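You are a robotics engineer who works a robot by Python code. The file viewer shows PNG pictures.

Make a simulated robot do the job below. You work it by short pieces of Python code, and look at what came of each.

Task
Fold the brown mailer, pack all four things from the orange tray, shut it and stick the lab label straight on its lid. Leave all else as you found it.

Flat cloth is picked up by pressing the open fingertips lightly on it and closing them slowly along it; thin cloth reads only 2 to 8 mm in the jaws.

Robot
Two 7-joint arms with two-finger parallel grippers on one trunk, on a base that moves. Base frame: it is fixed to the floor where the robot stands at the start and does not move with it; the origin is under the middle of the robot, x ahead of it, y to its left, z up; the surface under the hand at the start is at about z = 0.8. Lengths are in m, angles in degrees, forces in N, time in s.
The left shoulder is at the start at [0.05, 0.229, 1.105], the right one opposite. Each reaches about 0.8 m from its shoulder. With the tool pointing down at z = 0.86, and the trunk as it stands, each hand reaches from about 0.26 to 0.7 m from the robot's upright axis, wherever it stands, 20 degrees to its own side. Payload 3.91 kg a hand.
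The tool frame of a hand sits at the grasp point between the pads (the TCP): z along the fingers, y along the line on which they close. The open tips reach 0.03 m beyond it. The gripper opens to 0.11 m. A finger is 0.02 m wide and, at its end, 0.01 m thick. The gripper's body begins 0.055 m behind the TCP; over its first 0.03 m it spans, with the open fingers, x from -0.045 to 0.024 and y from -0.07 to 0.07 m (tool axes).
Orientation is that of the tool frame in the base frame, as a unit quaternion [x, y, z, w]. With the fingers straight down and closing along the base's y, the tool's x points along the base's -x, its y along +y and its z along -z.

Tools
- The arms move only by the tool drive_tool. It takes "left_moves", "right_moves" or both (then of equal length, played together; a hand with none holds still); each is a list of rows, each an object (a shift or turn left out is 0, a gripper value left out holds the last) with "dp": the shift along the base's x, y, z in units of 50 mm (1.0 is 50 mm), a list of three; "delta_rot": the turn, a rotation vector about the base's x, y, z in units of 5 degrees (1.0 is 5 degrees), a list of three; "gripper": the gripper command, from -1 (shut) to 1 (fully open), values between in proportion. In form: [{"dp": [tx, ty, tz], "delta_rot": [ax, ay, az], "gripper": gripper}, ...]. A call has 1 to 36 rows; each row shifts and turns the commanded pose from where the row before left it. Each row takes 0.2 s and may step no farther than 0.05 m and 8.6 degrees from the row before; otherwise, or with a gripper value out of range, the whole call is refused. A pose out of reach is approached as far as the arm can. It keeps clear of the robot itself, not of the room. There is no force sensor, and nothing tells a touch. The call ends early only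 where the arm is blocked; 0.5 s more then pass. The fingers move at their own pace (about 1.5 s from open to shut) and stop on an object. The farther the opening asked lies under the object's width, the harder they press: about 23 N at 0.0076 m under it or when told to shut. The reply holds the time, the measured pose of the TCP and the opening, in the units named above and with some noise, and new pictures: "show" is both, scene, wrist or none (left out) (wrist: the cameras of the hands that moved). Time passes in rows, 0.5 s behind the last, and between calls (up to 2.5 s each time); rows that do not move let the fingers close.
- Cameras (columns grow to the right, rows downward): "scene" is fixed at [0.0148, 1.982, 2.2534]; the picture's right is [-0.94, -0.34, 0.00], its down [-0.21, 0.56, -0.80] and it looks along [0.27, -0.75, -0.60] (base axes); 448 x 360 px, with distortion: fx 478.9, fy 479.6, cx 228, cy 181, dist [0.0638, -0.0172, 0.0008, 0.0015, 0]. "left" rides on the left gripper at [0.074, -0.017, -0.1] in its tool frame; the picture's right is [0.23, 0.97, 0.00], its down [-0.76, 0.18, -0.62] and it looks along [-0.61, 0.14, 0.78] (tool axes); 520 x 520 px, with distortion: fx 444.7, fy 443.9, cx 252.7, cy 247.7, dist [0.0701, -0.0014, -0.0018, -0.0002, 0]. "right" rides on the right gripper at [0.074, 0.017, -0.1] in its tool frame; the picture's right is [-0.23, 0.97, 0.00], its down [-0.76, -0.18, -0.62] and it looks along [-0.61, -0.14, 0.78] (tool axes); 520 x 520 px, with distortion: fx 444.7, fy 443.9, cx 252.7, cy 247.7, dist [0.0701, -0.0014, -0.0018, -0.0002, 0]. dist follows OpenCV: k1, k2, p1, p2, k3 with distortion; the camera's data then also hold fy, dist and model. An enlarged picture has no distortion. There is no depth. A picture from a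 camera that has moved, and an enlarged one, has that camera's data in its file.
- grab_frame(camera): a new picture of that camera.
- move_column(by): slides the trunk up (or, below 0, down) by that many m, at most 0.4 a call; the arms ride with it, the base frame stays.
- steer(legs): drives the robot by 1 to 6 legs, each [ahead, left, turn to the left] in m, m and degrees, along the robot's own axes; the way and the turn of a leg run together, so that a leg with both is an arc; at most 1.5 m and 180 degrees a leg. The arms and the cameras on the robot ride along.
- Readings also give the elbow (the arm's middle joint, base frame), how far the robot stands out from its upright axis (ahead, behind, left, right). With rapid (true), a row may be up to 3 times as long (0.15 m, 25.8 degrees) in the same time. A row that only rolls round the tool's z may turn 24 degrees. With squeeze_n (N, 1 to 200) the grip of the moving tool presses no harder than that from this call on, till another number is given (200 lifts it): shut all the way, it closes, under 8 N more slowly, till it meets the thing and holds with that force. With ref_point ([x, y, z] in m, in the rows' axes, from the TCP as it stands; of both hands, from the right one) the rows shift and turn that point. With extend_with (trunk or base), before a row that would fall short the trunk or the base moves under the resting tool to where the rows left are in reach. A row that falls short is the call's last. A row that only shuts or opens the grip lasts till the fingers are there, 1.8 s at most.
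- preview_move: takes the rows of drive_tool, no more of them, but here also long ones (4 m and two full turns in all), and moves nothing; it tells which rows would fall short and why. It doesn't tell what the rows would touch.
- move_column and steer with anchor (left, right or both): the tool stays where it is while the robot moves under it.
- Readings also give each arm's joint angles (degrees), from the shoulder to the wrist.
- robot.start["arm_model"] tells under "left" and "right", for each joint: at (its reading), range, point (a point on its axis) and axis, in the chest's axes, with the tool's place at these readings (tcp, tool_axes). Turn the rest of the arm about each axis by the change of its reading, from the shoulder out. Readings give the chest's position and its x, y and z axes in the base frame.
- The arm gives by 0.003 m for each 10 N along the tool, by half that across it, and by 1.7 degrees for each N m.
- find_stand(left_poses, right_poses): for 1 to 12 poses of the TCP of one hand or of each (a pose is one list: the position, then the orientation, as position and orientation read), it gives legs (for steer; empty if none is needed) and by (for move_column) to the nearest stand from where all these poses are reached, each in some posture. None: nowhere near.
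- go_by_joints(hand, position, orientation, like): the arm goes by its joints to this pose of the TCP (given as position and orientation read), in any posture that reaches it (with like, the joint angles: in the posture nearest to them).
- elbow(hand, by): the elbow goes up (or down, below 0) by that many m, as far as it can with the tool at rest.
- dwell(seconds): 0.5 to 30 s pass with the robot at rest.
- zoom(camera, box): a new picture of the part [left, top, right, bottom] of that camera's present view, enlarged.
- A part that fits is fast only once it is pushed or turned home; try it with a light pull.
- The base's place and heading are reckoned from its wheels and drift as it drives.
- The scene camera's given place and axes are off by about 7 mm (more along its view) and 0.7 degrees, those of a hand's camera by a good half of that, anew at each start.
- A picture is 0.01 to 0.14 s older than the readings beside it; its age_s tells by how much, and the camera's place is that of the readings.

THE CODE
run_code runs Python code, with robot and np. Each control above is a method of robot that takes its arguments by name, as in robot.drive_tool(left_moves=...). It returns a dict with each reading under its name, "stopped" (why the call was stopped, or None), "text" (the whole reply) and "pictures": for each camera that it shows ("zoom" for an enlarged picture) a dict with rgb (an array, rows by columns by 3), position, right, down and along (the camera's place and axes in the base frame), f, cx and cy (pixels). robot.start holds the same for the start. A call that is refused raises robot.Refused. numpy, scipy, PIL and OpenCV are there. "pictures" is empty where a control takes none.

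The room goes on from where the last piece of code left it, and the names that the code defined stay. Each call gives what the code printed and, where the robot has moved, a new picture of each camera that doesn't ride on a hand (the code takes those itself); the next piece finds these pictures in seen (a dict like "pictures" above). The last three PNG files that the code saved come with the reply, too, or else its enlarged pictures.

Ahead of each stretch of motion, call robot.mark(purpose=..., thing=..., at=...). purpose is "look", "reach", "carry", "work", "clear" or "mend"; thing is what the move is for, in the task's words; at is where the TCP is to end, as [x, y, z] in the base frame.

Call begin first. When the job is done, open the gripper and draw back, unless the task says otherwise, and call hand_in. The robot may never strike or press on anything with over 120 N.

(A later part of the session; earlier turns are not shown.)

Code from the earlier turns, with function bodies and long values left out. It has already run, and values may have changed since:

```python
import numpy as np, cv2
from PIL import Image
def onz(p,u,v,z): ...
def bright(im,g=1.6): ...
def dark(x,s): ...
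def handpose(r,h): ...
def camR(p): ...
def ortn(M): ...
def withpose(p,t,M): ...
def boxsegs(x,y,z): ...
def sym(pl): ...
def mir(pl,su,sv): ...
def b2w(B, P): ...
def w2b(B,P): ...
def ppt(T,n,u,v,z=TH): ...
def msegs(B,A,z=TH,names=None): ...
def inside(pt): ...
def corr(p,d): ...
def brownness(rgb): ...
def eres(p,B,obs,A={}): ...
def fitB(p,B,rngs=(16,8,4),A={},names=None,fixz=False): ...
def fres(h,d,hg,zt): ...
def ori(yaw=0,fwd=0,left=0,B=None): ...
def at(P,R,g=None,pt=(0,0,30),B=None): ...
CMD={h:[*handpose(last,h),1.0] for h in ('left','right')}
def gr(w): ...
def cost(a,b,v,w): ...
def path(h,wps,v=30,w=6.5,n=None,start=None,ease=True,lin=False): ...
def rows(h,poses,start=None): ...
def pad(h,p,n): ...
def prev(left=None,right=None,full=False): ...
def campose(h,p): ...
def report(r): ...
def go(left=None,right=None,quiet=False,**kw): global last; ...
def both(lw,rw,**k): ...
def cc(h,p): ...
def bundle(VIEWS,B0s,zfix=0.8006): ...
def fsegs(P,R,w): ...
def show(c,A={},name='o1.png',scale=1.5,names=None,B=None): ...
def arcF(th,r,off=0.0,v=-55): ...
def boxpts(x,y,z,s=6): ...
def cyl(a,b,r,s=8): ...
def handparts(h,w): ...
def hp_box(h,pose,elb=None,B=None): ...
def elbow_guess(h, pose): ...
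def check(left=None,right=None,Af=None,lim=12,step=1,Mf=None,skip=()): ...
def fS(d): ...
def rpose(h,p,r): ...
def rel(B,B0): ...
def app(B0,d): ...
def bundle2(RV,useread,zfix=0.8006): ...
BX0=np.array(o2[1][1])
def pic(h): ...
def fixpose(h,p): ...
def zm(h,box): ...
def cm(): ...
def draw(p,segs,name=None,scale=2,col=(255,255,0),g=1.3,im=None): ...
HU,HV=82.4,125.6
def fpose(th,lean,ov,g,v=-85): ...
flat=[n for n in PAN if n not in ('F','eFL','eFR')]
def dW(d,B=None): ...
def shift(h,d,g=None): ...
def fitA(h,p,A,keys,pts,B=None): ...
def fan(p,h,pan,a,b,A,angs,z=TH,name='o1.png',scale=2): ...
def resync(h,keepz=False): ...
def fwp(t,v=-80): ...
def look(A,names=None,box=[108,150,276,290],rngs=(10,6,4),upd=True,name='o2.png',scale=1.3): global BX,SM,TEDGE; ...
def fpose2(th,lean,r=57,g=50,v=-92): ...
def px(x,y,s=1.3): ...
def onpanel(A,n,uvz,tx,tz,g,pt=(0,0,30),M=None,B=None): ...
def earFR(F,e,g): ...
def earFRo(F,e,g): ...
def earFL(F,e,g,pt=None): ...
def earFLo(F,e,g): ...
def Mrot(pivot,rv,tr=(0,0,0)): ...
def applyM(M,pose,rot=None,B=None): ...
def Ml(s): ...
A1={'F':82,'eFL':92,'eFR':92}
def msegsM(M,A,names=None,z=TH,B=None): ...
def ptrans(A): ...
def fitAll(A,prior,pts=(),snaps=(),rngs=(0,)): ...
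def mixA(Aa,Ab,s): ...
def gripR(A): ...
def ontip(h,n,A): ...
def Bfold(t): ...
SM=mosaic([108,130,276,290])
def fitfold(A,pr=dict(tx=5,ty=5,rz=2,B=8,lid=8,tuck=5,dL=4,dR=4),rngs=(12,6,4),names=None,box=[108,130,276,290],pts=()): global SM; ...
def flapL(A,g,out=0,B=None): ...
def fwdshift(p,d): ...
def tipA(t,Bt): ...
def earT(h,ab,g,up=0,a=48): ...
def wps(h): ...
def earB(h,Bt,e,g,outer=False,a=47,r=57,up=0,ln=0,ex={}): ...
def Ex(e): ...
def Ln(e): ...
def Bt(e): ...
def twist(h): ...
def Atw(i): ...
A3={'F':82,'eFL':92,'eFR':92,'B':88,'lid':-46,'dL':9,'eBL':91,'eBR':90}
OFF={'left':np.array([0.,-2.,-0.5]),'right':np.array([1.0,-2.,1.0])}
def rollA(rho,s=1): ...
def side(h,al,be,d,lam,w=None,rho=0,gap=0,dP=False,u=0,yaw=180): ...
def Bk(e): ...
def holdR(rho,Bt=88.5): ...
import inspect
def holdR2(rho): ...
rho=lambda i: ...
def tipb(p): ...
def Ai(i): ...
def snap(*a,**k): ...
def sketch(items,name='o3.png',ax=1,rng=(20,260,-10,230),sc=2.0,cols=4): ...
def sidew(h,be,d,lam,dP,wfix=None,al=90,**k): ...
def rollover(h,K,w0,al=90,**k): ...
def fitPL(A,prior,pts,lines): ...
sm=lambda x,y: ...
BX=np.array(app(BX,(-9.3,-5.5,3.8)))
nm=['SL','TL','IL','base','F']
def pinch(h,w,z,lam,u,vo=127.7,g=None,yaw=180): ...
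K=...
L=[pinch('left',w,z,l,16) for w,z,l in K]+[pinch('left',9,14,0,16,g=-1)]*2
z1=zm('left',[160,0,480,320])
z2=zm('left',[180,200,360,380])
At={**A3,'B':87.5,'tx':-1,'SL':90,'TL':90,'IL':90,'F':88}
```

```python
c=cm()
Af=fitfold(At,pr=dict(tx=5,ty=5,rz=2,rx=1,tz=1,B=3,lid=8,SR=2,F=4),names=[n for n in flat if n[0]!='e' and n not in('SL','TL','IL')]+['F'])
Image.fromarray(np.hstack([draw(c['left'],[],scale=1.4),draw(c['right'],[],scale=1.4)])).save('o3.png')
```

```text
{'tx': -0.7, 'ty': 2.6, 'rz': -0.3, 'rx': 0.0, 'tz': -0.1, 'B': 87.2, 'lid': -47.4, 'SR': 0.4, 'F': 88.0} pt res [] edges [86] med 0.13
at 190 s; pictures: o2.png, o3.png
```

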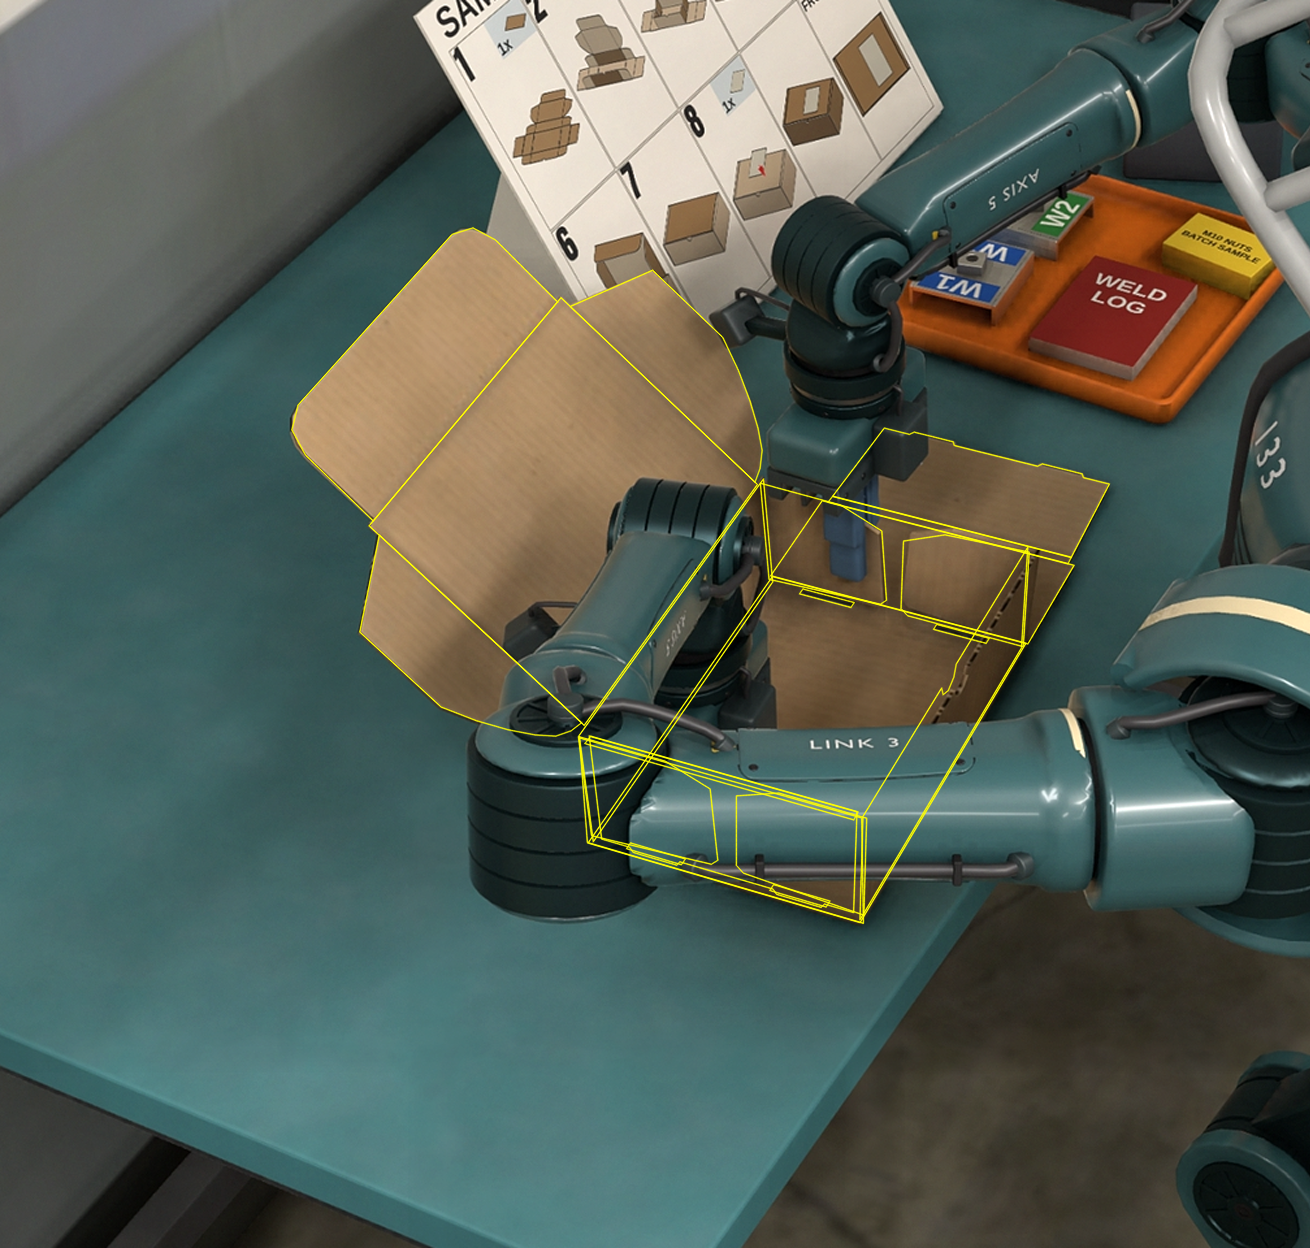

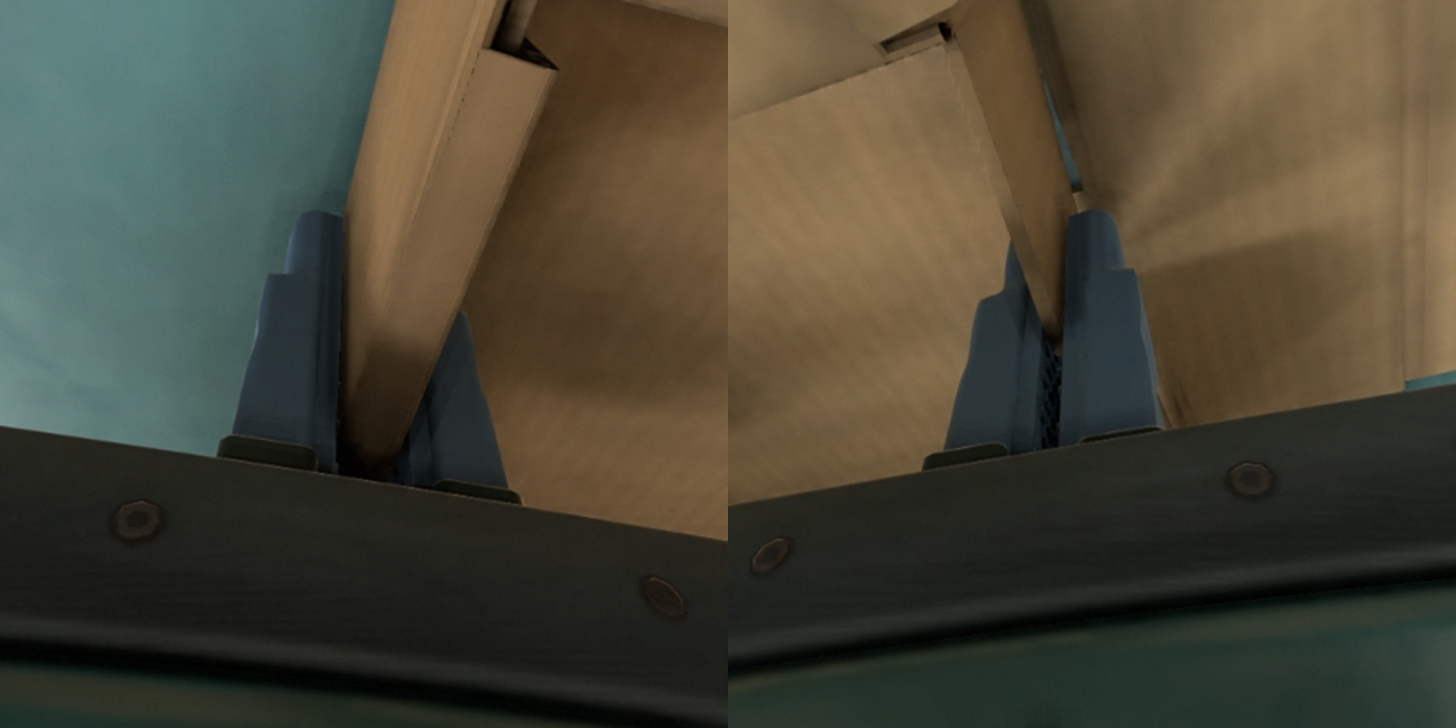

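```python
BX=np.array(app(BX,(-0.7,2.6,-0.3))); TEDGE=-181.6-rel(BX,BX0)[0]
z1=zm('left',[270,0,420,150]); q=cc('left',z1)
ims=[draw(z1,[],scale=1.0,g=1.6)]
for tl in (90,66):
    A_={**A3,'B':87.3,'SL':90,'TL':tl,'IL':180-tl,'F':84}; T=ptrans(A_)
    sg=[]
    for n,v,z in (('SL',203.96,0),('TL',203.96,0),('TL',210.41,0),('IL',210.41,0),('SL',125.55,0)):
        sg.append((b2w(BX,ppt(T,n,-60,v,z)),b2w(BX,ppt(T,n,79.4,v,z))))
    ims.append(draw(q,sg,scale=1.0,g=1.6))
Image.fromarray(np.hstack(ims)).save('o1.png')
print(w2b(BX,q['position']))
```

```text
[ 91.4661 139.9517 142.0674]
at 190 s; pictures: o1.png
```

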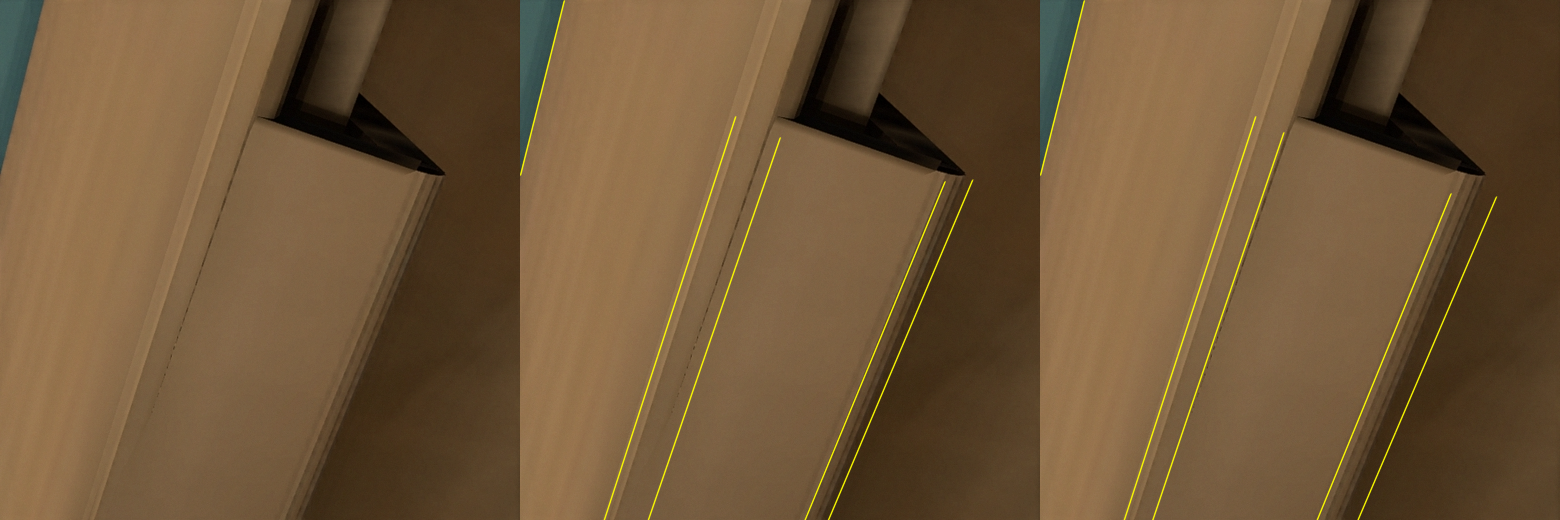

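```python
Lp=tuple(CMD['left'])
L=[Lp,fwdshift(Lp,(0,0,-2.5)),fwdshift(Lp,(0,0,-5.5)),fwdshift(Lp,(0,0,-5.5))]
robot.mark(purpose='work',thing='press the left wall down into its slots',at=[float(x) for x in L[-1][0]])
r=go(L,squeeze_n=10)
z2=zm('left',[270,0,420,150]); q=cc('left',z2)
ims=[draw(z2,[],scale=1.0,g=1.6)]
for tl in (90,66):
    A_={**A3,'B':87.3,'SL':90,'TL':tl,'IL':180-tl,'F':84}; T=ptrans(A_)
    sg=[]
    for n,v,z in (('SL',203.96,0),('TL',203.96,0),('TL',210.41,0),('IL',210.41,0),('SL',125.55,0)):
        sg.append((b2w(BX,ppt(T,n,-60,v,z)),b2w(BX,ppt(T,n,79.4,v,z))))
    ims.append(draw(q,sg,scale=1.0,g=1.6))
Image.fromarray(np.hstack(ims)).save('o1.png')
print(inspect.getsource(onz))
S_=cc('scene',SM)
for nme,(x,y),z in (('tray front-left',(1168,412),0.025),('tray back-left',(905,340),0.025),('book corner',(1131,371),0.02),('card corner',(580,300),0.0)):
    print(nme,w2b(BX,onz(S_,px(x,y,1.3),BX[2]+z)).round())
```

```text
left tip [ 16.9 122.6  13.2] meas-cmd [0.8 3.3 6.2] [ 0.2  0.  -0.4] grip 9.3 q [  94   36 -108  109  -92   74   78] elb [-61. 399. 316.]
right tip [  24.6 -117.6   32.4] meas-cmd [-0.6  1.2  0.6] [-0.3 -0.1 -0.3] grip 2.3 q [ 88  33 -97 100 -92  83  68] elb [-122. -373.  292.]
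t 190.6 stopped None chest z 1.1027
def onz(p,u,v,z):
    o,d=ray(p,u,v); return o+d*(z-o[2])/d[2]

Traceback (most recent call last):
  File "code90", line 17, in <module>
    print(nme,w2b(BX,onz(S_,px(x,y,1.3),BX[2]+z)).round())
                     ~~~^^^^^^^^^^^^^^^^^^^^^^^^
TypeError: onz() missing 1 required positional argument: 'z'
at 191 s; pictures: scene, o1.png
```

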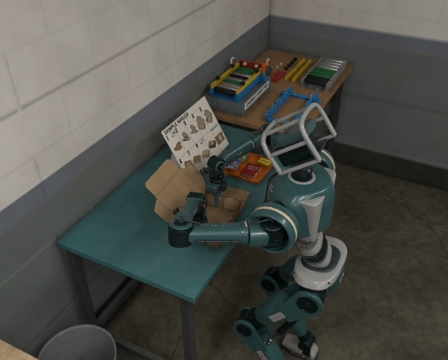

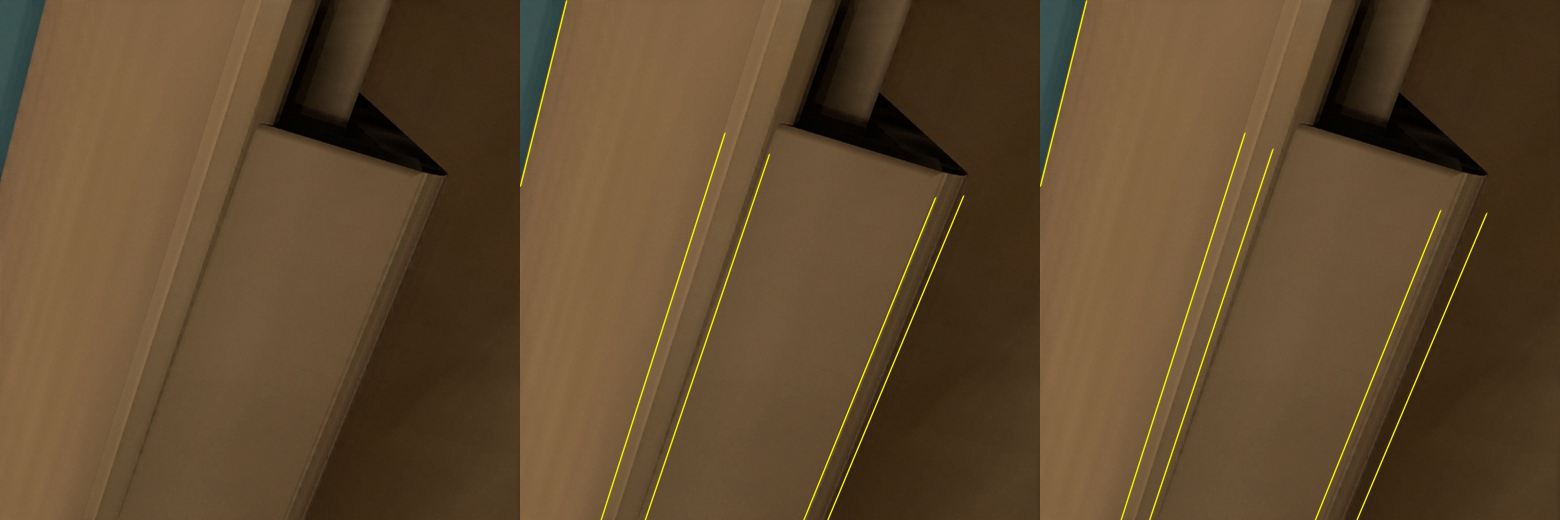

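```python
for nme,(x,y),z in (('tray front-left',(1168,412),0.025),('tray back-left',(905,340),0.025),('book corner',(1131,371),0.02),('card',(580,300),0.05)):
    print(nme,w2b(BX,onz(S_,*px(x,y,1.3),BX[2]+z)).round())
A4={**A3,'B':86,'lid':-46,'F':84,'SL':90,'TL':90,'IL':90,'eFL':90,'eBL':90}
L0=(Lp[0]+dW((0,0,0)),Lp[1],-1)
def holdL(rho): return applyM(Mrot((0,127,0),(-rho,0,0)),L0)
def rollA(rho,s=1):
    if s>0:
        M=Mrot((0,-HV,0),(rho,0,0)); return {'rx':rho,'ty':M[1,3],'tz':M[2,3],'SR':rho}
    M=Mrot((0,127,0),(-rho,0,0)); return {'rx':-rho,'ty':M[1,3],'tz':M[2,3]}
RH=19
T=ptrans({**A4,**rollA(RH,-1)}); print('edge',ppt(T,'IR',0,-286.5,0),ppt(T,'IR',0,-210.4,0))
OFF['right']=np.array([0,-1,-0.5])
U=6
p1=side('right',0,0,7,66,0,rho=RH,gap=16,u=U); print('p1',tipb(p1))
rc=tuple(CMD['right'])
rw=[(rc[0]+dW((0,0,2)),rc[1],gr(14)),at((24,-123,100),ori(180),gr(20)),at((16,-225,135),ori(180,left=35),gr(6)),at((U,-300,128),ori(180,left=62),-1)]
Rr=[(rc[0],rc[1],gr(14))]+path('right',rw[1:],v=32,start=(rc[0],rc[1],gr(14))); n=len(Rr)
k0=n-6
L=[L0]*k0+path('left',[holdL(RH)],n=6,start=holdL(0))
rho=lambda i: float(np.degrees((L[min(i,len(L)-1)][1]*L0[1].inv()).magnitude()))
check(L,Rr,lambda i:{**A4,**rollA(rho(i),-1)},lim=16,skip=('SL','TL','IL','eBL','eFL'))
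for i,p in enumerate(Rr): print(i,tipb(p).round(),round(rho(i),1))
prev(L,Rr)
```

```text
tray front-left [ -95. -344.   25.]
tray back-left [  89. -352.   25.]
book corner [ -56. -382.   20.]
card [ 287. -282.   50.]
edge [   0.     -263.9719  134.6224] [   0.     -192.018   109.8467]
p1 [   6.     -208.5063   88.2755]
14 rows; close: {'Lfing-table': (11.1, 13), 'Lfing-base': (8.9, 10), 'Lcam-dL': (12.2, 10), 'Rfing-eBR': (1.0, 0)}
0 [  25. -119.   32.] 0.0
1 [  25. -119.   51.] 0.0
2 [  25. -121.   86.] 0.0
3 [  24. -124.  103.] 0.0
4 [  22. -133.  112.] 0.0
5 [  21. -151.  120.] 0.0
6 [  20. -174.  126.] 0.0
7 [  18. -199.  131.] 0.0
8 [  16. -221.  135.] 1.9
9 [  14. -239.  136.] 5.7
10 [  12. -256.  136.] 9.5
11 [  10. -274.  134.] 13.3
12 [   7. -291.  130.] 17.1
13 [   6. -300.  128.] 19.0
14 rows: every row is in reach
at 191 s; pictures: scene
```

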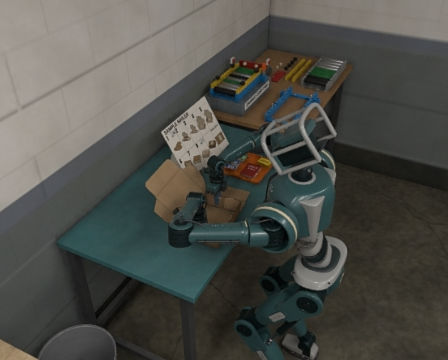

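```python
robot.mark(purpose='reach',thing='right side wall of the mailer',at=[float(x) for x in Rr[-1][0]])
r=go(L,Rr,squeeze_n=200)
c=cm(); Ar={**A4,**rollA(RH,-1)}
Af=fitfold(Ar,pr=dict(tx=5,ty=5,rz=2,rx=3,ry=1,tz=5,B=5,lid=8,SR=5,IR=4,dR=4,F=4),names=[n for n in flat if n[0]!='e' and n not in('SL','TL','IL')]+['F'])
show(c,Af,scale=1.4)
print(Ar)
```

```text
left tip [ 17.9 126.2  13.8] meas-cmd [ 2.1  2.4 -0.5] [ 0.2  0.4 -0.1] grip 9.1 q [  89   50 -104  113  -89   59   66] elb [-103.  461.  294.]
right tip [   4.7 -298.   127.3] meas-cmd [-1.4  2.  -0.8] [ 0.2 -0.1 -0.3] grip 0.0 q [ 67  71 -73  82 -34  83  -3] elb [-296. -494.  264.]
t 193.8 stopped None chest z 1.1032
{'tx': -0.0, 'ty': 5.2, 'rz': -0.0, 'rx': -18.9, 'ry': 0.4, 'tz': 41.8, 'B': 86.6, 'lid': -46.4, 'SR': 0.5, 'IR': 4.2, 'dR': 2.3, 'F': 84.2} pt res [] edges [117] med 0.14
{'F': 84, 'eFL': 90, 'eFR': 92, 'B': 86, 'lid': -46, 'dL': 9, 'eBL': 90, 'eBR': 90, 'dR': 2, 'tuck': 2, 'SL': 90, 'TL': 90, 'IL': 90, 'rx': -19, 'ty': np.float64(6.919140898886766), 'tz': np.float64(41.3471556160589)}
at 194 s; pictures: scene, o2.png, o1.png
```

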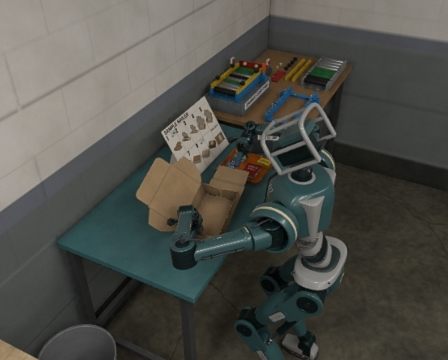

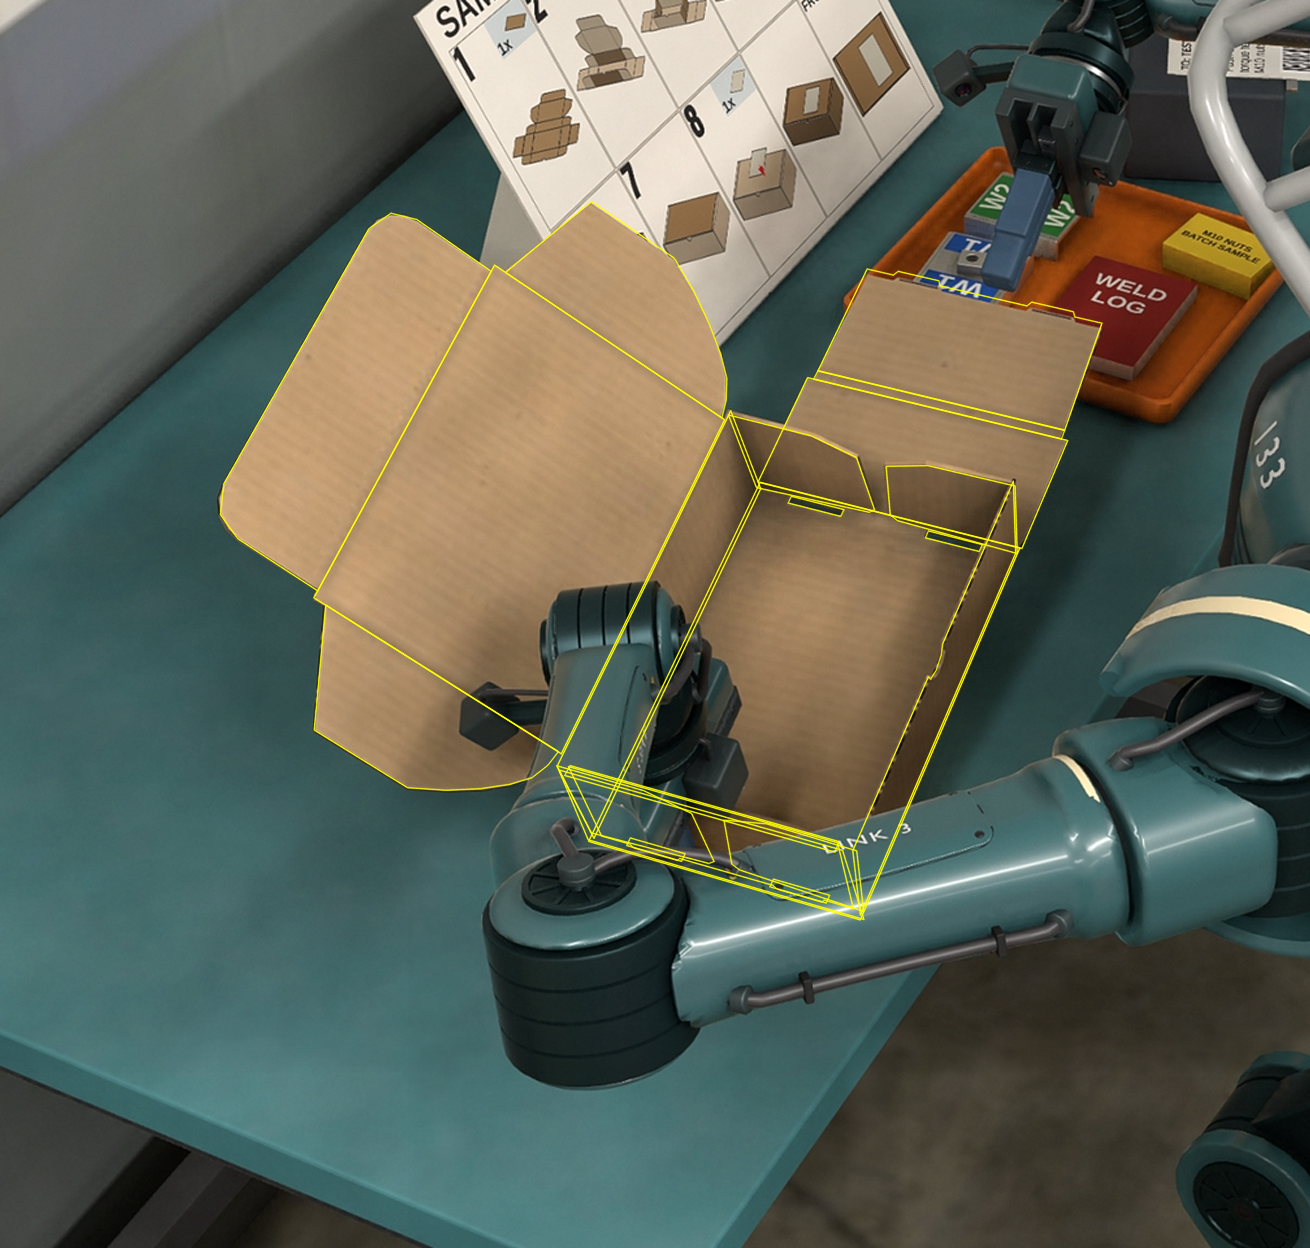

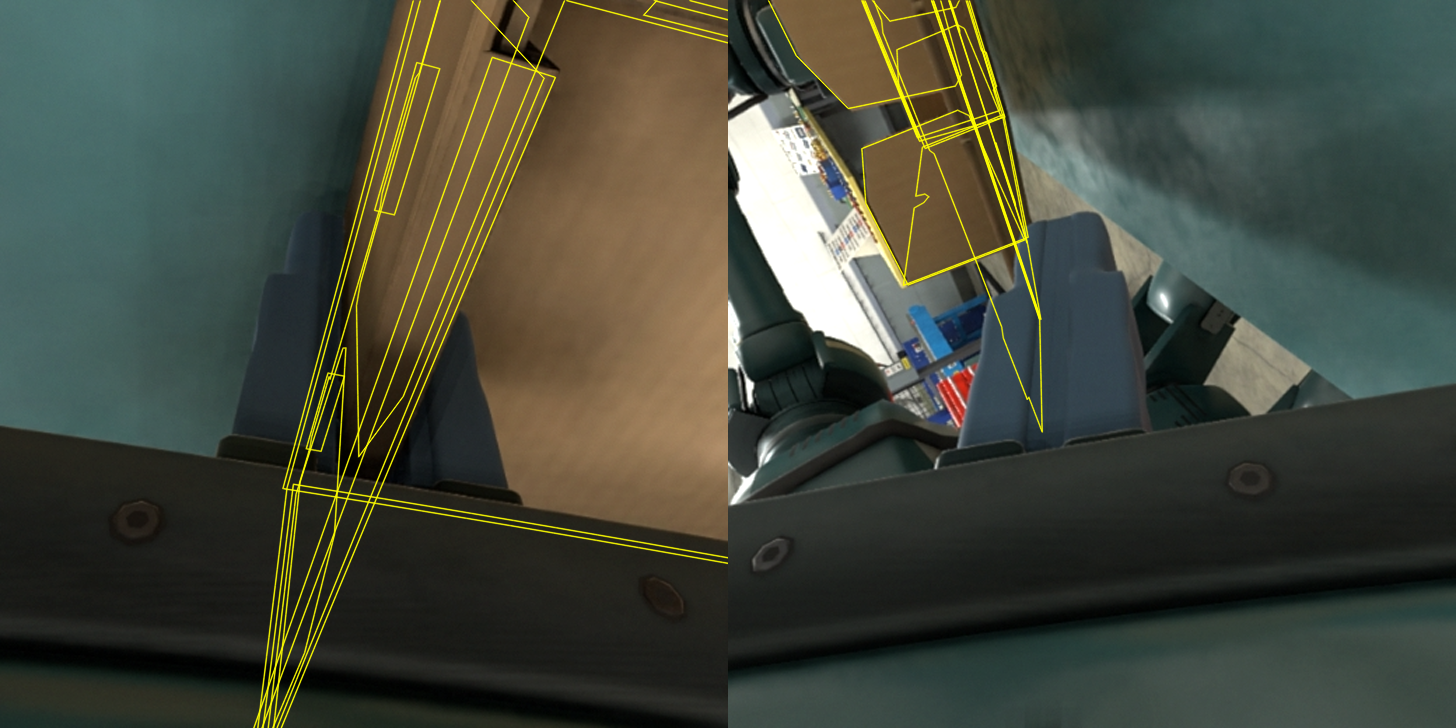

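```python
A4.update({'B':86.6,'lid':-46.4,'F':84.2})
OFF['right']=np.array([0.5,-2,0.0])
p0=at((U,-276,103),ori(180,left=68),-1)
p1=side('right',0,0,7,68,0,rho=RH,gap=14,u=U)
Ra=path('right',[p0,p1],v=27)
seq=np.array([(0,0,7,68,RH,14),(5,1.5,7,68,17.5,3),(26,5,7,67,10,0),(48,8,7,62,2,0),(57,9,7,58,0,0),(68,11,7,51,0,0),(80,13,7,45,0,0),(89,14,8,40,0,0)],float)
tt=np.array([0,1,3,5,6,8,10,12.]); ts=np.arange(1,13)
S=np.array([np.interp(ts,tt,seq[:,k]) for k in range(6)]).T
Rb=[side('right',a,b,d,l,0,rho=r_,gap=g,u=U) for a,b,d,l,r_,g in S]
Lb=[holdL(r_) for a,b,d,l,r_,g in S]
K1=[(15,13,40,False,7),(18,18,40,False,15),(22,23,40,False,23),(27,28,40,False,31),(34,33,40,False,39),(43,37,40,False,46),(53,32.5,39,True,46),(63,36,36,True,46),(73,39.5,32,True,51),(83,43,27,True,55.5),(92,45,23,True,55.5),(101,46,18,True,55.5),(109,47,14,True,55.5)]
Rc=rollover('right',K1,0,u=U)
Rr=Ra+Rb+Rc; L=[tuple(CMD['left'])]*len(Ra)+Lb
def Ai(i):
    j=i-len(Ra)
    if j<0: return {**A4,**rollA(RH,-1)}
    if j<len(S):
        a,b,d,l,r_,g=S[j]; return {**A4,**rollA(r_,-1),'SR':a,'TR':b/2,'IR':b/2}
    b=K1[j-len(S)][0]; return {**A4,'SR':90,'TR':b/2,'IR':b/2}
check(L,Rr,Ai,lim=16,skip=('SL','TL','IL','eBL','eFL'))
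for i,p in enumerate(Rr):
    q=Rr[i-1] if i else CMD['right']; Hh=hp_box('right',p,elbow_guess('right',p)); allp=np.vstack(list(Hh.values())); m=allp[:,1]<-335
    print(i,tipb(p).round(),round(np.linalg.norm(p[0]-q[0])*1000),round(np.degrees((p[1]*q[1].inv()).magnitude()),1),'zmin over tray',allp[m,2].min().round() if m.any() else None)
prev(L,Rr)
```

```text
30 rows; close: {'Lfing-table': (11.1, 4), 'Lfing-base': (9.5, 0), 'Lcam-dL': (11.9, 0), 'Rfing-IR': (-0.6, 5), 'Rbody-IR': (12.3, 4), 'Rfing-SR': (2.3, 27), 'Rfing-TR': (4.4, 24), 'Rfing-eBR': (5.2, 27), 'Rfing-eFR': (10.4, 27)}
0 [   6. -292.  116.] 15 2.2 zmin over tray 98.0
1 [   6. -274.  102.] 24 3.8 zmin over tray 76.0
2 [   6. -251.   95.] 24 0.0 zmin over tray 69.0
3 [   6. -224.   91.] 27 0.0 zmin over tray 70.0
4 [   6. -209.   91.] 15 0.0 zmin over tray 75.0
5 [   7. -205.  100.] 10 0.0 zmin over tray 87.0
6 [   7. -205.   96.] 4 0.5 zmin over tray 84.0
7 [   6. -202.   91.] 6 0.5 zmin over tray 82.0
8 [   7. -197.   82.] 9 2.5 zmin over tray 80.0
9 [   6. -191.   73.] 11 2.5 zmin over tray 81.0
10 [   7. -182.   71.] 9 4.0 zmin over tray 120.0
11 [   7. -175.   76.] 10 3.5 zmin over tray 139.0
12 [   6. -167.   80.] 10 3.5 zmin over tray 164.0
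13 [   7. -158.   83.] 11 3.0 zmin over tray 187.0
14 [   7. -149.   86.] 11 3.0 zmin over tray 203.0
15 [   6. -142.   88.] 8 2.5 zmin over tray 211.0
16 [   6. -135.   89.] 8 2.5 zmin over tray 217.0
17 [   7. -134.   91.] 3 0.0 zmin over tray 218.0
18 [   6. -135.   93.] 2 0.0 zmin over tray 220.0
19 [   7. -135.   95.] 2 0.0 zmin over tray 220.0
20 [   7. -133.   96.] 2 0.0 zmin over tray 220.0
21 [   7. -130.   96.] 3 0.0 zmin over tray 220.0
22 [   7. -126.   93.] 5 0.0 zmin over tray 219.0
23 [   6. -118.   92.] 9 1.0 zmin over tray 219.0
24 [   7. -111.   90.] 7 3.0 zmin over tray 220.0
25 [   7. -108.   85.] 6 4.0 zmin over tray 220.0
26 [   7. -106.   79.] 6 5.0 zmin over tray 221.0
27 [   6. -103.   73.] 6 4.0 zmin over tray 221.0
28 [   7. -104.   68.] 5 5.0 zmin over tray 221.0
29 [   7. -104.   63.] 5 4.0 zmin over tray 220.0
30 rows: every row is in reach
at 194 s; pictures: scene
```

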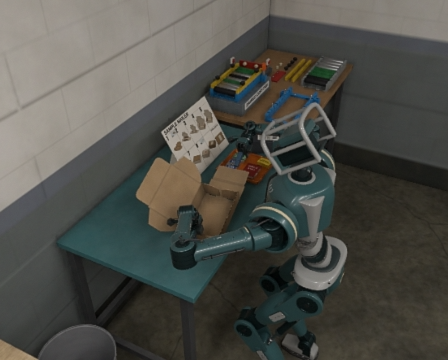

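```python
robot.mark(purpose='work',thing='fold the right side wall up and roll its inner wall over the ears',at=[float(x) for x in Rr[-1][0]])
r=go(L,Rr)
c=cm(); Ar={**A4,'SR':90,'TR':56,'IR':49}
Af=fitfold(Ar,pr=dict(tx=5,ty=5,rz=2,rx=1,tz=1,B=3,lid=8,SR=4,IR=10,TR=10,F=4),names=[n for n in flat if n[0]!='e' and n not in('SL','TL','IL')]+['F'])
show(c,Af,scale=1.4)
Image.fromarray(np.hstack([draw(c['right'],[],scale=1.4),cv2.resize(bright(SM['rgb'],1.6)[200:700,450:950],(728,728))])).save('o3.png')
```

```text
left tip [ 17.8 122.4  13.9] meas-cmd [1.6 3.2 1.4] [-0.1 -0.3  0.1] grip 9.1 q [  94   36 -108  109  -92   74   79] elb [-60. 401. 314.]
right tip [   6.  -102.6   63.3] meas-cmd [-0.7  1.6  0.3] [ 0.1 -0.2 -0.2] grip 55.9 q [ 93  41 -98 109 -83  71  61] elb [-154. -408.  307.]
t 200.2 stopped None chest z 1.1002
{'tx': 0.3, 'ty': 8.6, 'rz': 0.2, 'rx': 1.0, 'tz': 1.7, 'B': 87.9, 'lid': -47.1, 'SR': 87.7, 'IR': 51.1, 'TR': 53.9, 'F': 84.2} pt res [] edges [107] med 0.43
at 200 s; pictures: scene, o2.png, o1.png, o3.png
```

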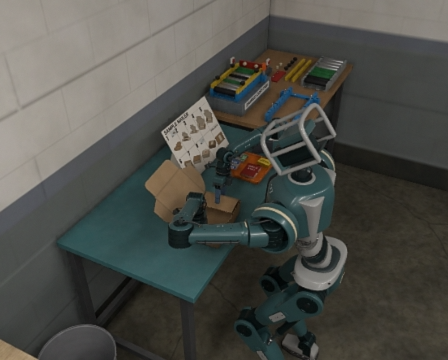

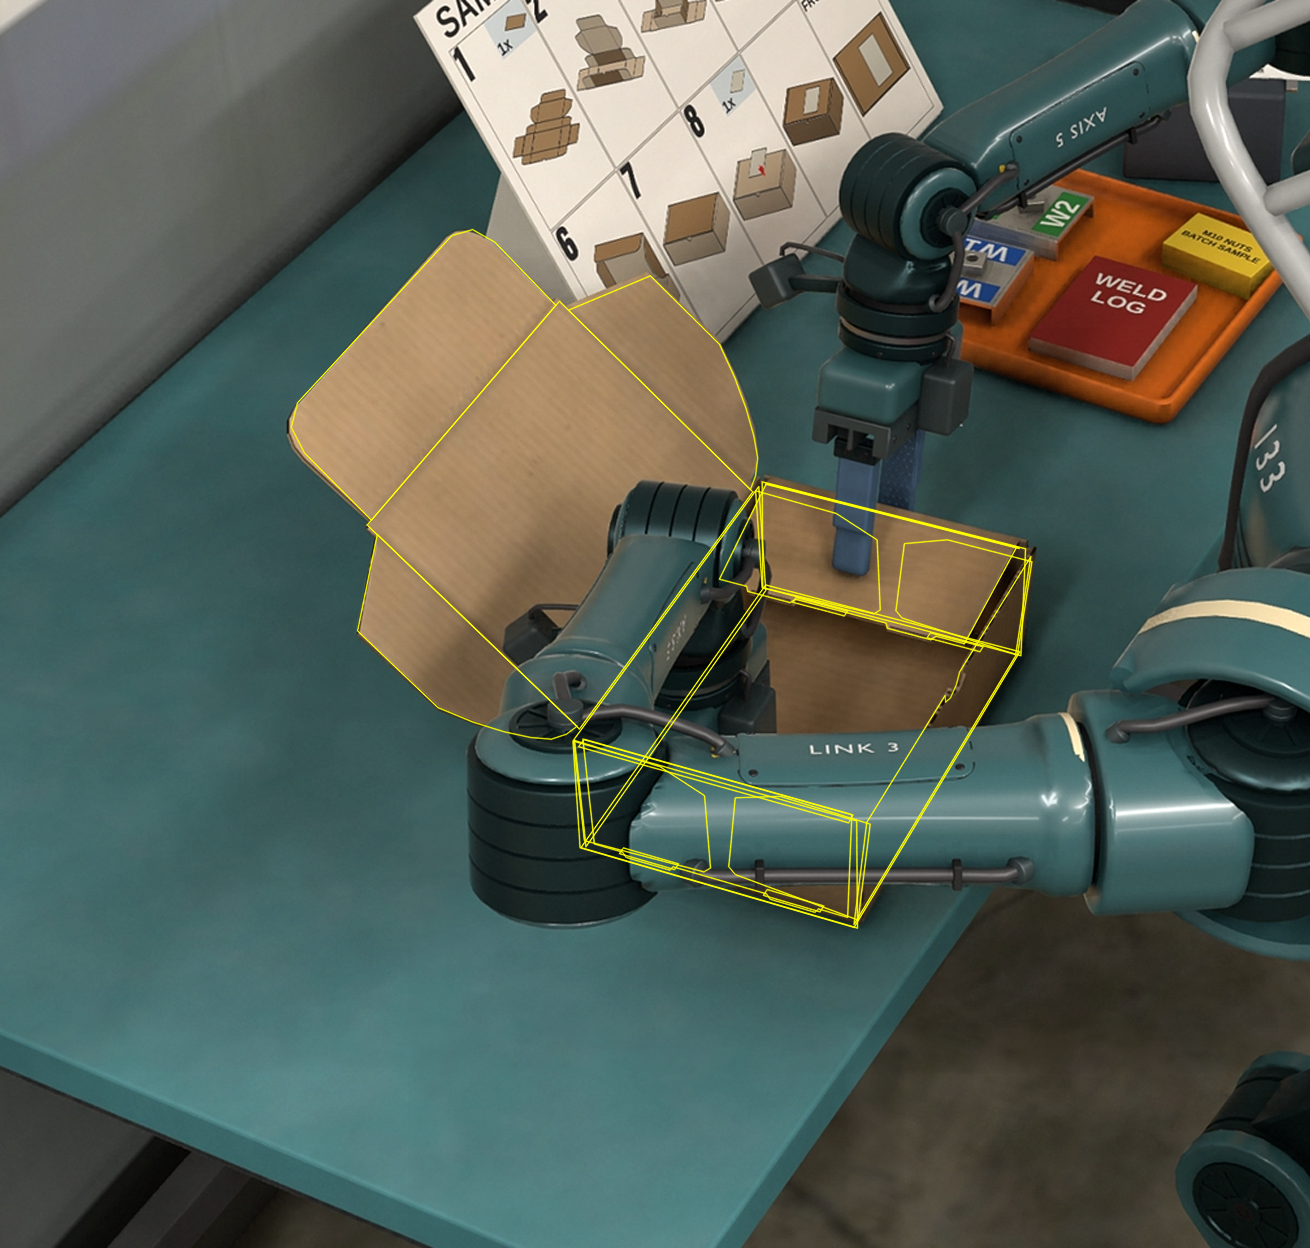

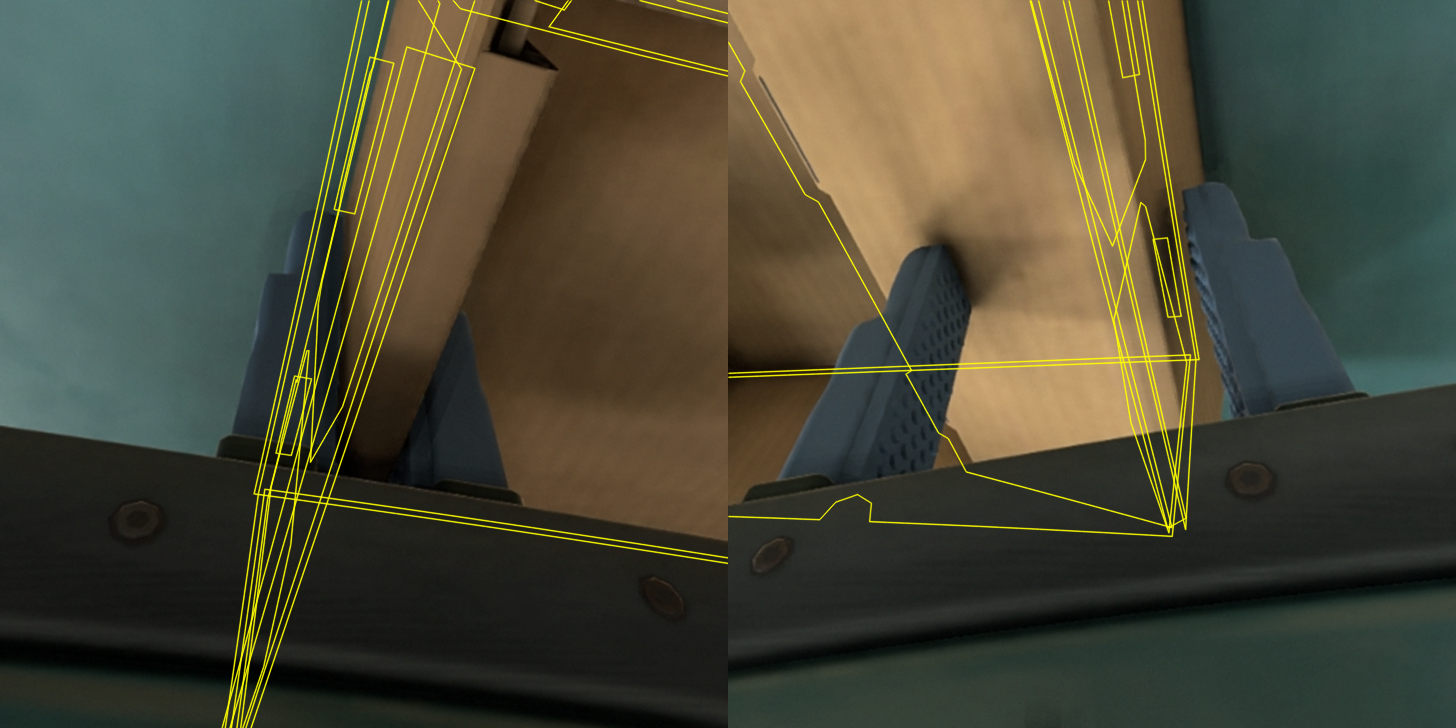

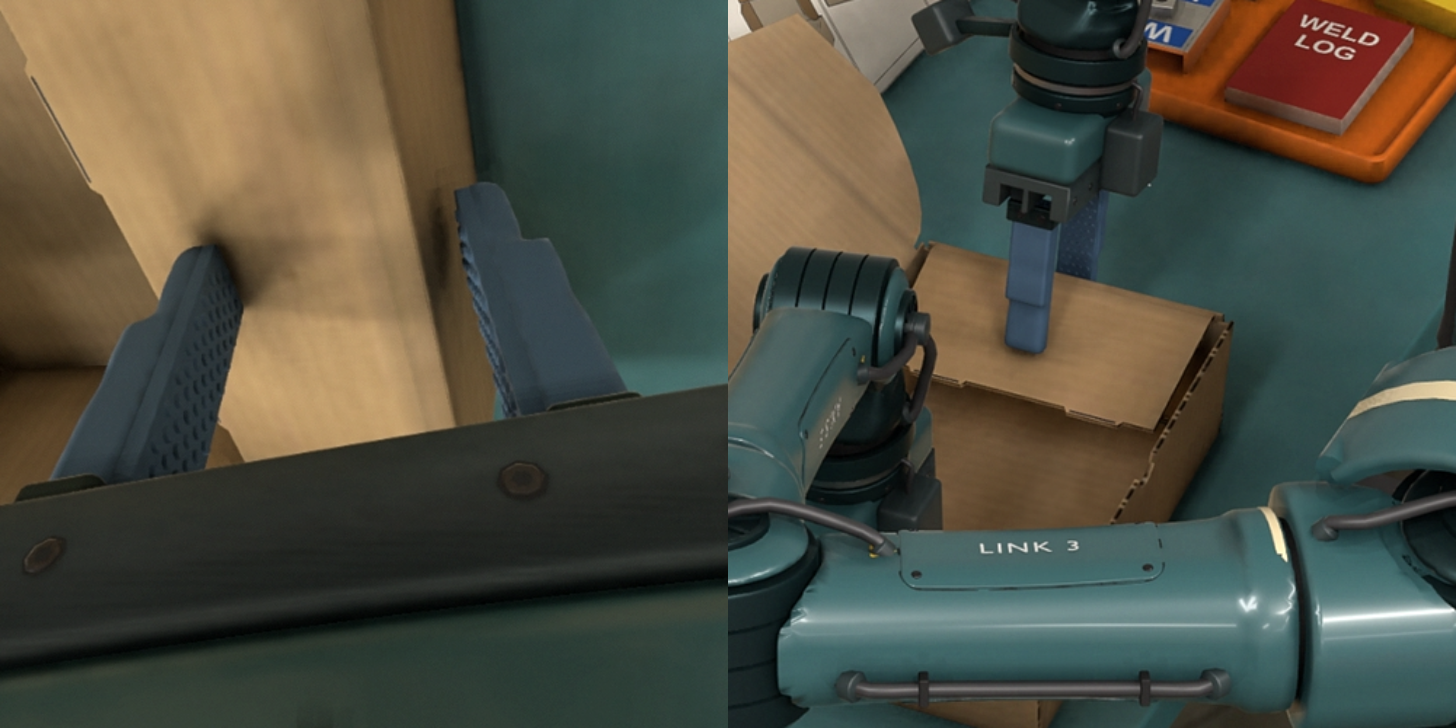

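```python
Af=fitAll({**A1,**Ar},dict(tx=3,ty=3,rz=1,B=2,lid=5),[],[('scene',SM,['lid','tuck','dL','dR'])],rngs=(6,4))
show(c,Af,scale=1.4)
def lowpinch(h,u,vo):
    K=[(115,47,11.5),(122,50,9),(129,54,6.5),(136,58,4),(143,62,1.5),(150,65.5,-1),(157,68,-2.5)]
    out=[]; wl=55.5; s=1 if h=='left' else -1
    for be,d,lam in K:
        T=ptrans({'SL':90,'TL':be/2,'IL':be/2}); P=ppt(T,'IL',0,210.4+d,0)+[0,vo-127.05,0]
        l=np.radians(lam); z=P[2]
        vt=vo+max(0,(80-z)*np.sin(-l)); w=(vt-P[1])/np.cos(l)
        if abs(w-wl)<3.2: w=wl
        wl=w; out.append(at(np.array([u,s*P[1],P[2]])+OFF[h],ori(180,left=-s*lam),gr(w),pt=(0,s*w/2,30)))
    K=[(32,14,-2.3),(27,14,-1.9),(22,14.3,-1.4),(17,14.6,-0.8),(12,15,-0.3)]
    return out+[pinch(h,w,z,l,u,vo) for w,z,l in K]+[pinch(h,9,15,0,u,vo,g=-1)]*2
OFF['right']=np.array([0.5,-1.8,0.0])
Rr=lowpinch('right',U,127.05-Af['ty'])
for p in [tuple(CMD['right'])]+Rr:
    w=(p[2]+1)*55; print(tipb(p).round(1),round(w,1),'lead',w2b(BX,p[0]+p[1].apply([0,-w/2000,.03])).round(1),'trail',w2b(BX,p[0]+p[1].apply([0,w/2000,.03])).round(1))
check(None,Rr,{**A4,'SR':90,'TR':90,'IR':90},lim=16,skip=('SL','TL','IL','eBL','eFL','SR','TR','IR','eBR','eFR'))
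prev(None,Rr)
```

```text
{'tx': -0.0, 'ty': 0.4, 'rz': 0.4, 'B': 86.4, 'lid': -46.6} pt res [] edges [71] med 0.11
[   6.5 -104.3   63.1] 55.5 lead [  6.5 -77.4  69.8] trail [   6.5 -131.2   56.3]
[   6.5 -103.4   59.8] 51.2 lead [  6.5 -78.3  64.9] trail [   6.5 -128.5   54.7]
[   6.5 -103.4   53.8] 51.2 lead [  6.5 -78.2  57.8] trail [   6.5 -128.7   49.8]
[   6.5 -103.7   47. ] 51.2 lead [  6.5 -78.3  49.9] trail [   6.5 -129.1   44.1]
[   6.5 -105.2   39.9] 51.2 lead [  6.5 -79.6  41.7] trail [   6.5 -130.7   38.1]
[   6.5 -105.4   32.7] 46.1 lead [  6.5 -82.4  33.3] trail [   6.5 -128.5   32.1]
[   6.5 -108.1   26. ] 42.7 lead [  6.5 -86.7  25.6] trail [   6.5 -129.4   26.4]
[   6.5 -111.9   20. ] 38.5 lead [  6.5 -92.7  19.2] trail [   6.5 -131.1   20.9]
[   6.5 -115.1   13.4] 32.0 lead [  6.5 -99.2  12.7] trail [   6.5 -131.1   14. ]
[   6.5 -117.2   13.6] 27.0 lead [   6.5 -103.7   13.1] trail [   6.5 -130.7   14. ]
[   6.5 -119.1   14. ] 22.0 lead [   6.5 -108.1   13.8] trail [   6.5 -130.1   14.3]
[   6.5 -120.9   14.5] 17.0 lead [   6.5 -112.4   14.4] trail [   6.5 -129.4   14.6]
[   6.5 -122.8   15. ] 12.0 lead [   6.5 -116.8   14.9] trail [   6.5 -128.8   15. ]
[   6.5 -124.    15. ] 0 lead [   6.5 -124.    15. ] trail [   6.5 -124.    15. ]
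[   6.5 -124.    15. ] 0 lead [   6.5 -124.    15. ] trail [   6.5 -124.    15. ]
14 rows; close: {'Lfing-table': (12.5, 13), 'Lfing-base': (9.5, 0), 'Lcam-dL': (11.9, 0), 'Rfing-base': (9.3, 7), 'Rfing-table': (12.3, 7)}
14 rows: every row is in reach
at 200 s; pictures: scene, o1.png
```

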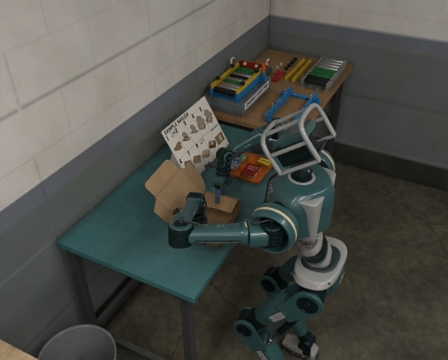

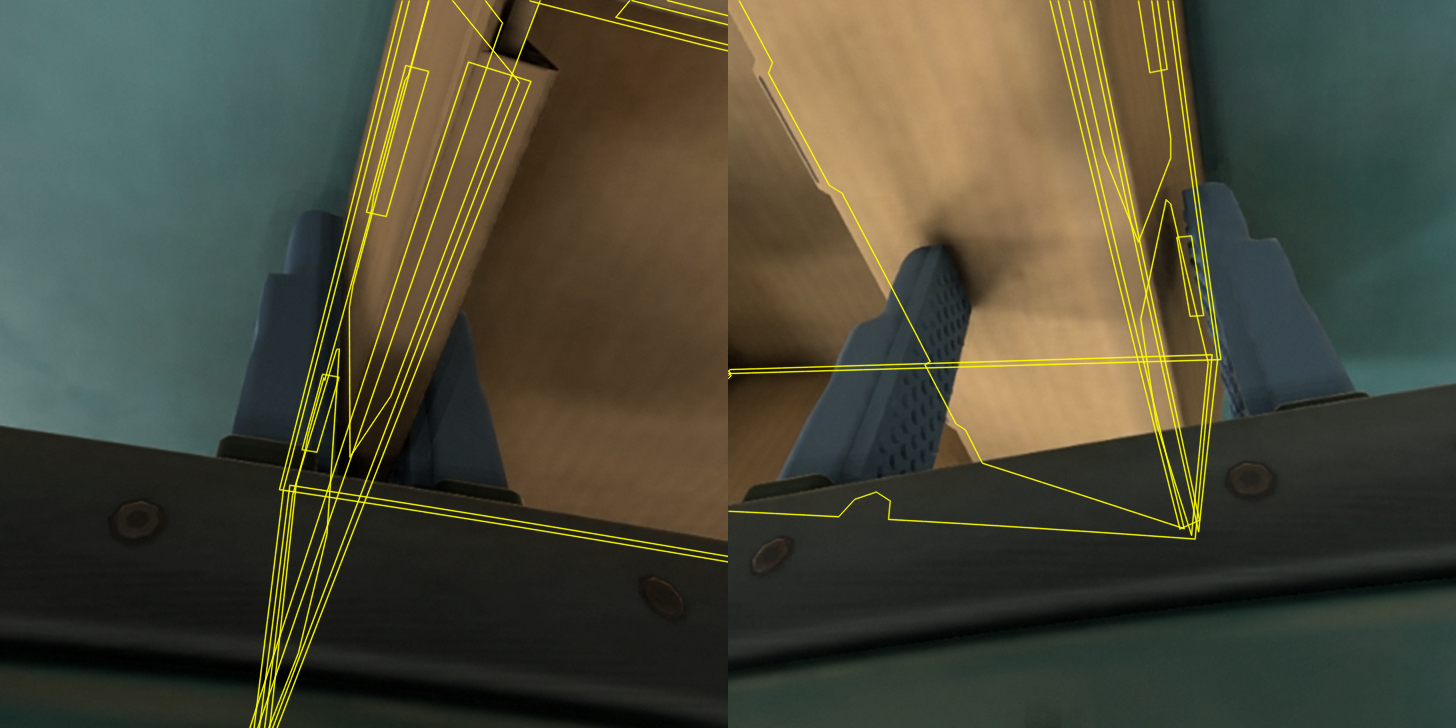

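```python
vo=127.05-Af['ty']
Rr=Rr[:5]+[pinch('right',43,24,-1,U,vo),pinch('right',39,16,-2.2,U,vo),pinch('right',35.5,13.5,-2.5,U,vo)]+[pinch('right',w,z,l,U,vo) for w,z,l in [(31,13.5,-2.3),(26.5,13.5,-1.9),(22,13.8,-1.4),(17,14.1,-0.8),(12,14.5,-0.3)]]+[pinch('right',9,14.5,0,U,vo,g=-1)]*2
robot.mark(purpose='work',thing='press the right inner wall out to its slots',at=[float(x) for x in Rr[-1][0]])
r=go(None,Rr)
c=cm(); A5={**A4,'SR':90,'TR':90,'IR':90,'eFR':90}
Af=fitfold(A5,pr=dict(tx=3,ty=3,rz=1,B=2,lid=5),names=['lid','tuck','dL','dR'],rngs=(6,4))
Image.fromarray(np.hstack([draw(c['right'],[],scale=1.4),cv2.resize(bright(SM['rgb'],1.7)[280:600,540:860],(728,728),interpolation=cv2.INTER_CUBIC)])).save('o3.png')
```

```text
left tip [ 18.  122.3  13.3] meas-cmd [2.  3.2 0.8] [ 0.   0.  -0.2] grip 9.1 q [  94   36 -108  109  -92   74   78] elb [-60. 402. 317.]
right tip [   5.6 -122.8   15.7] meas-cmd [-1.   1.3  1.2] [-0.1 -0.2 -0.1] grip 8.7 q [  92   35 -105  106  -92   76   67] elb [-131. -382.  304.]
t 203.6 stopped None chest z 1.1001
{'tx': -0.4, 'ty': -0.5, 'rz': 0.2, 'B': 86.6, 'lid': -46.8} pt res [] edges [69] med 0.13
at 204 s; pictures: scene, o2.png, o3.png
```

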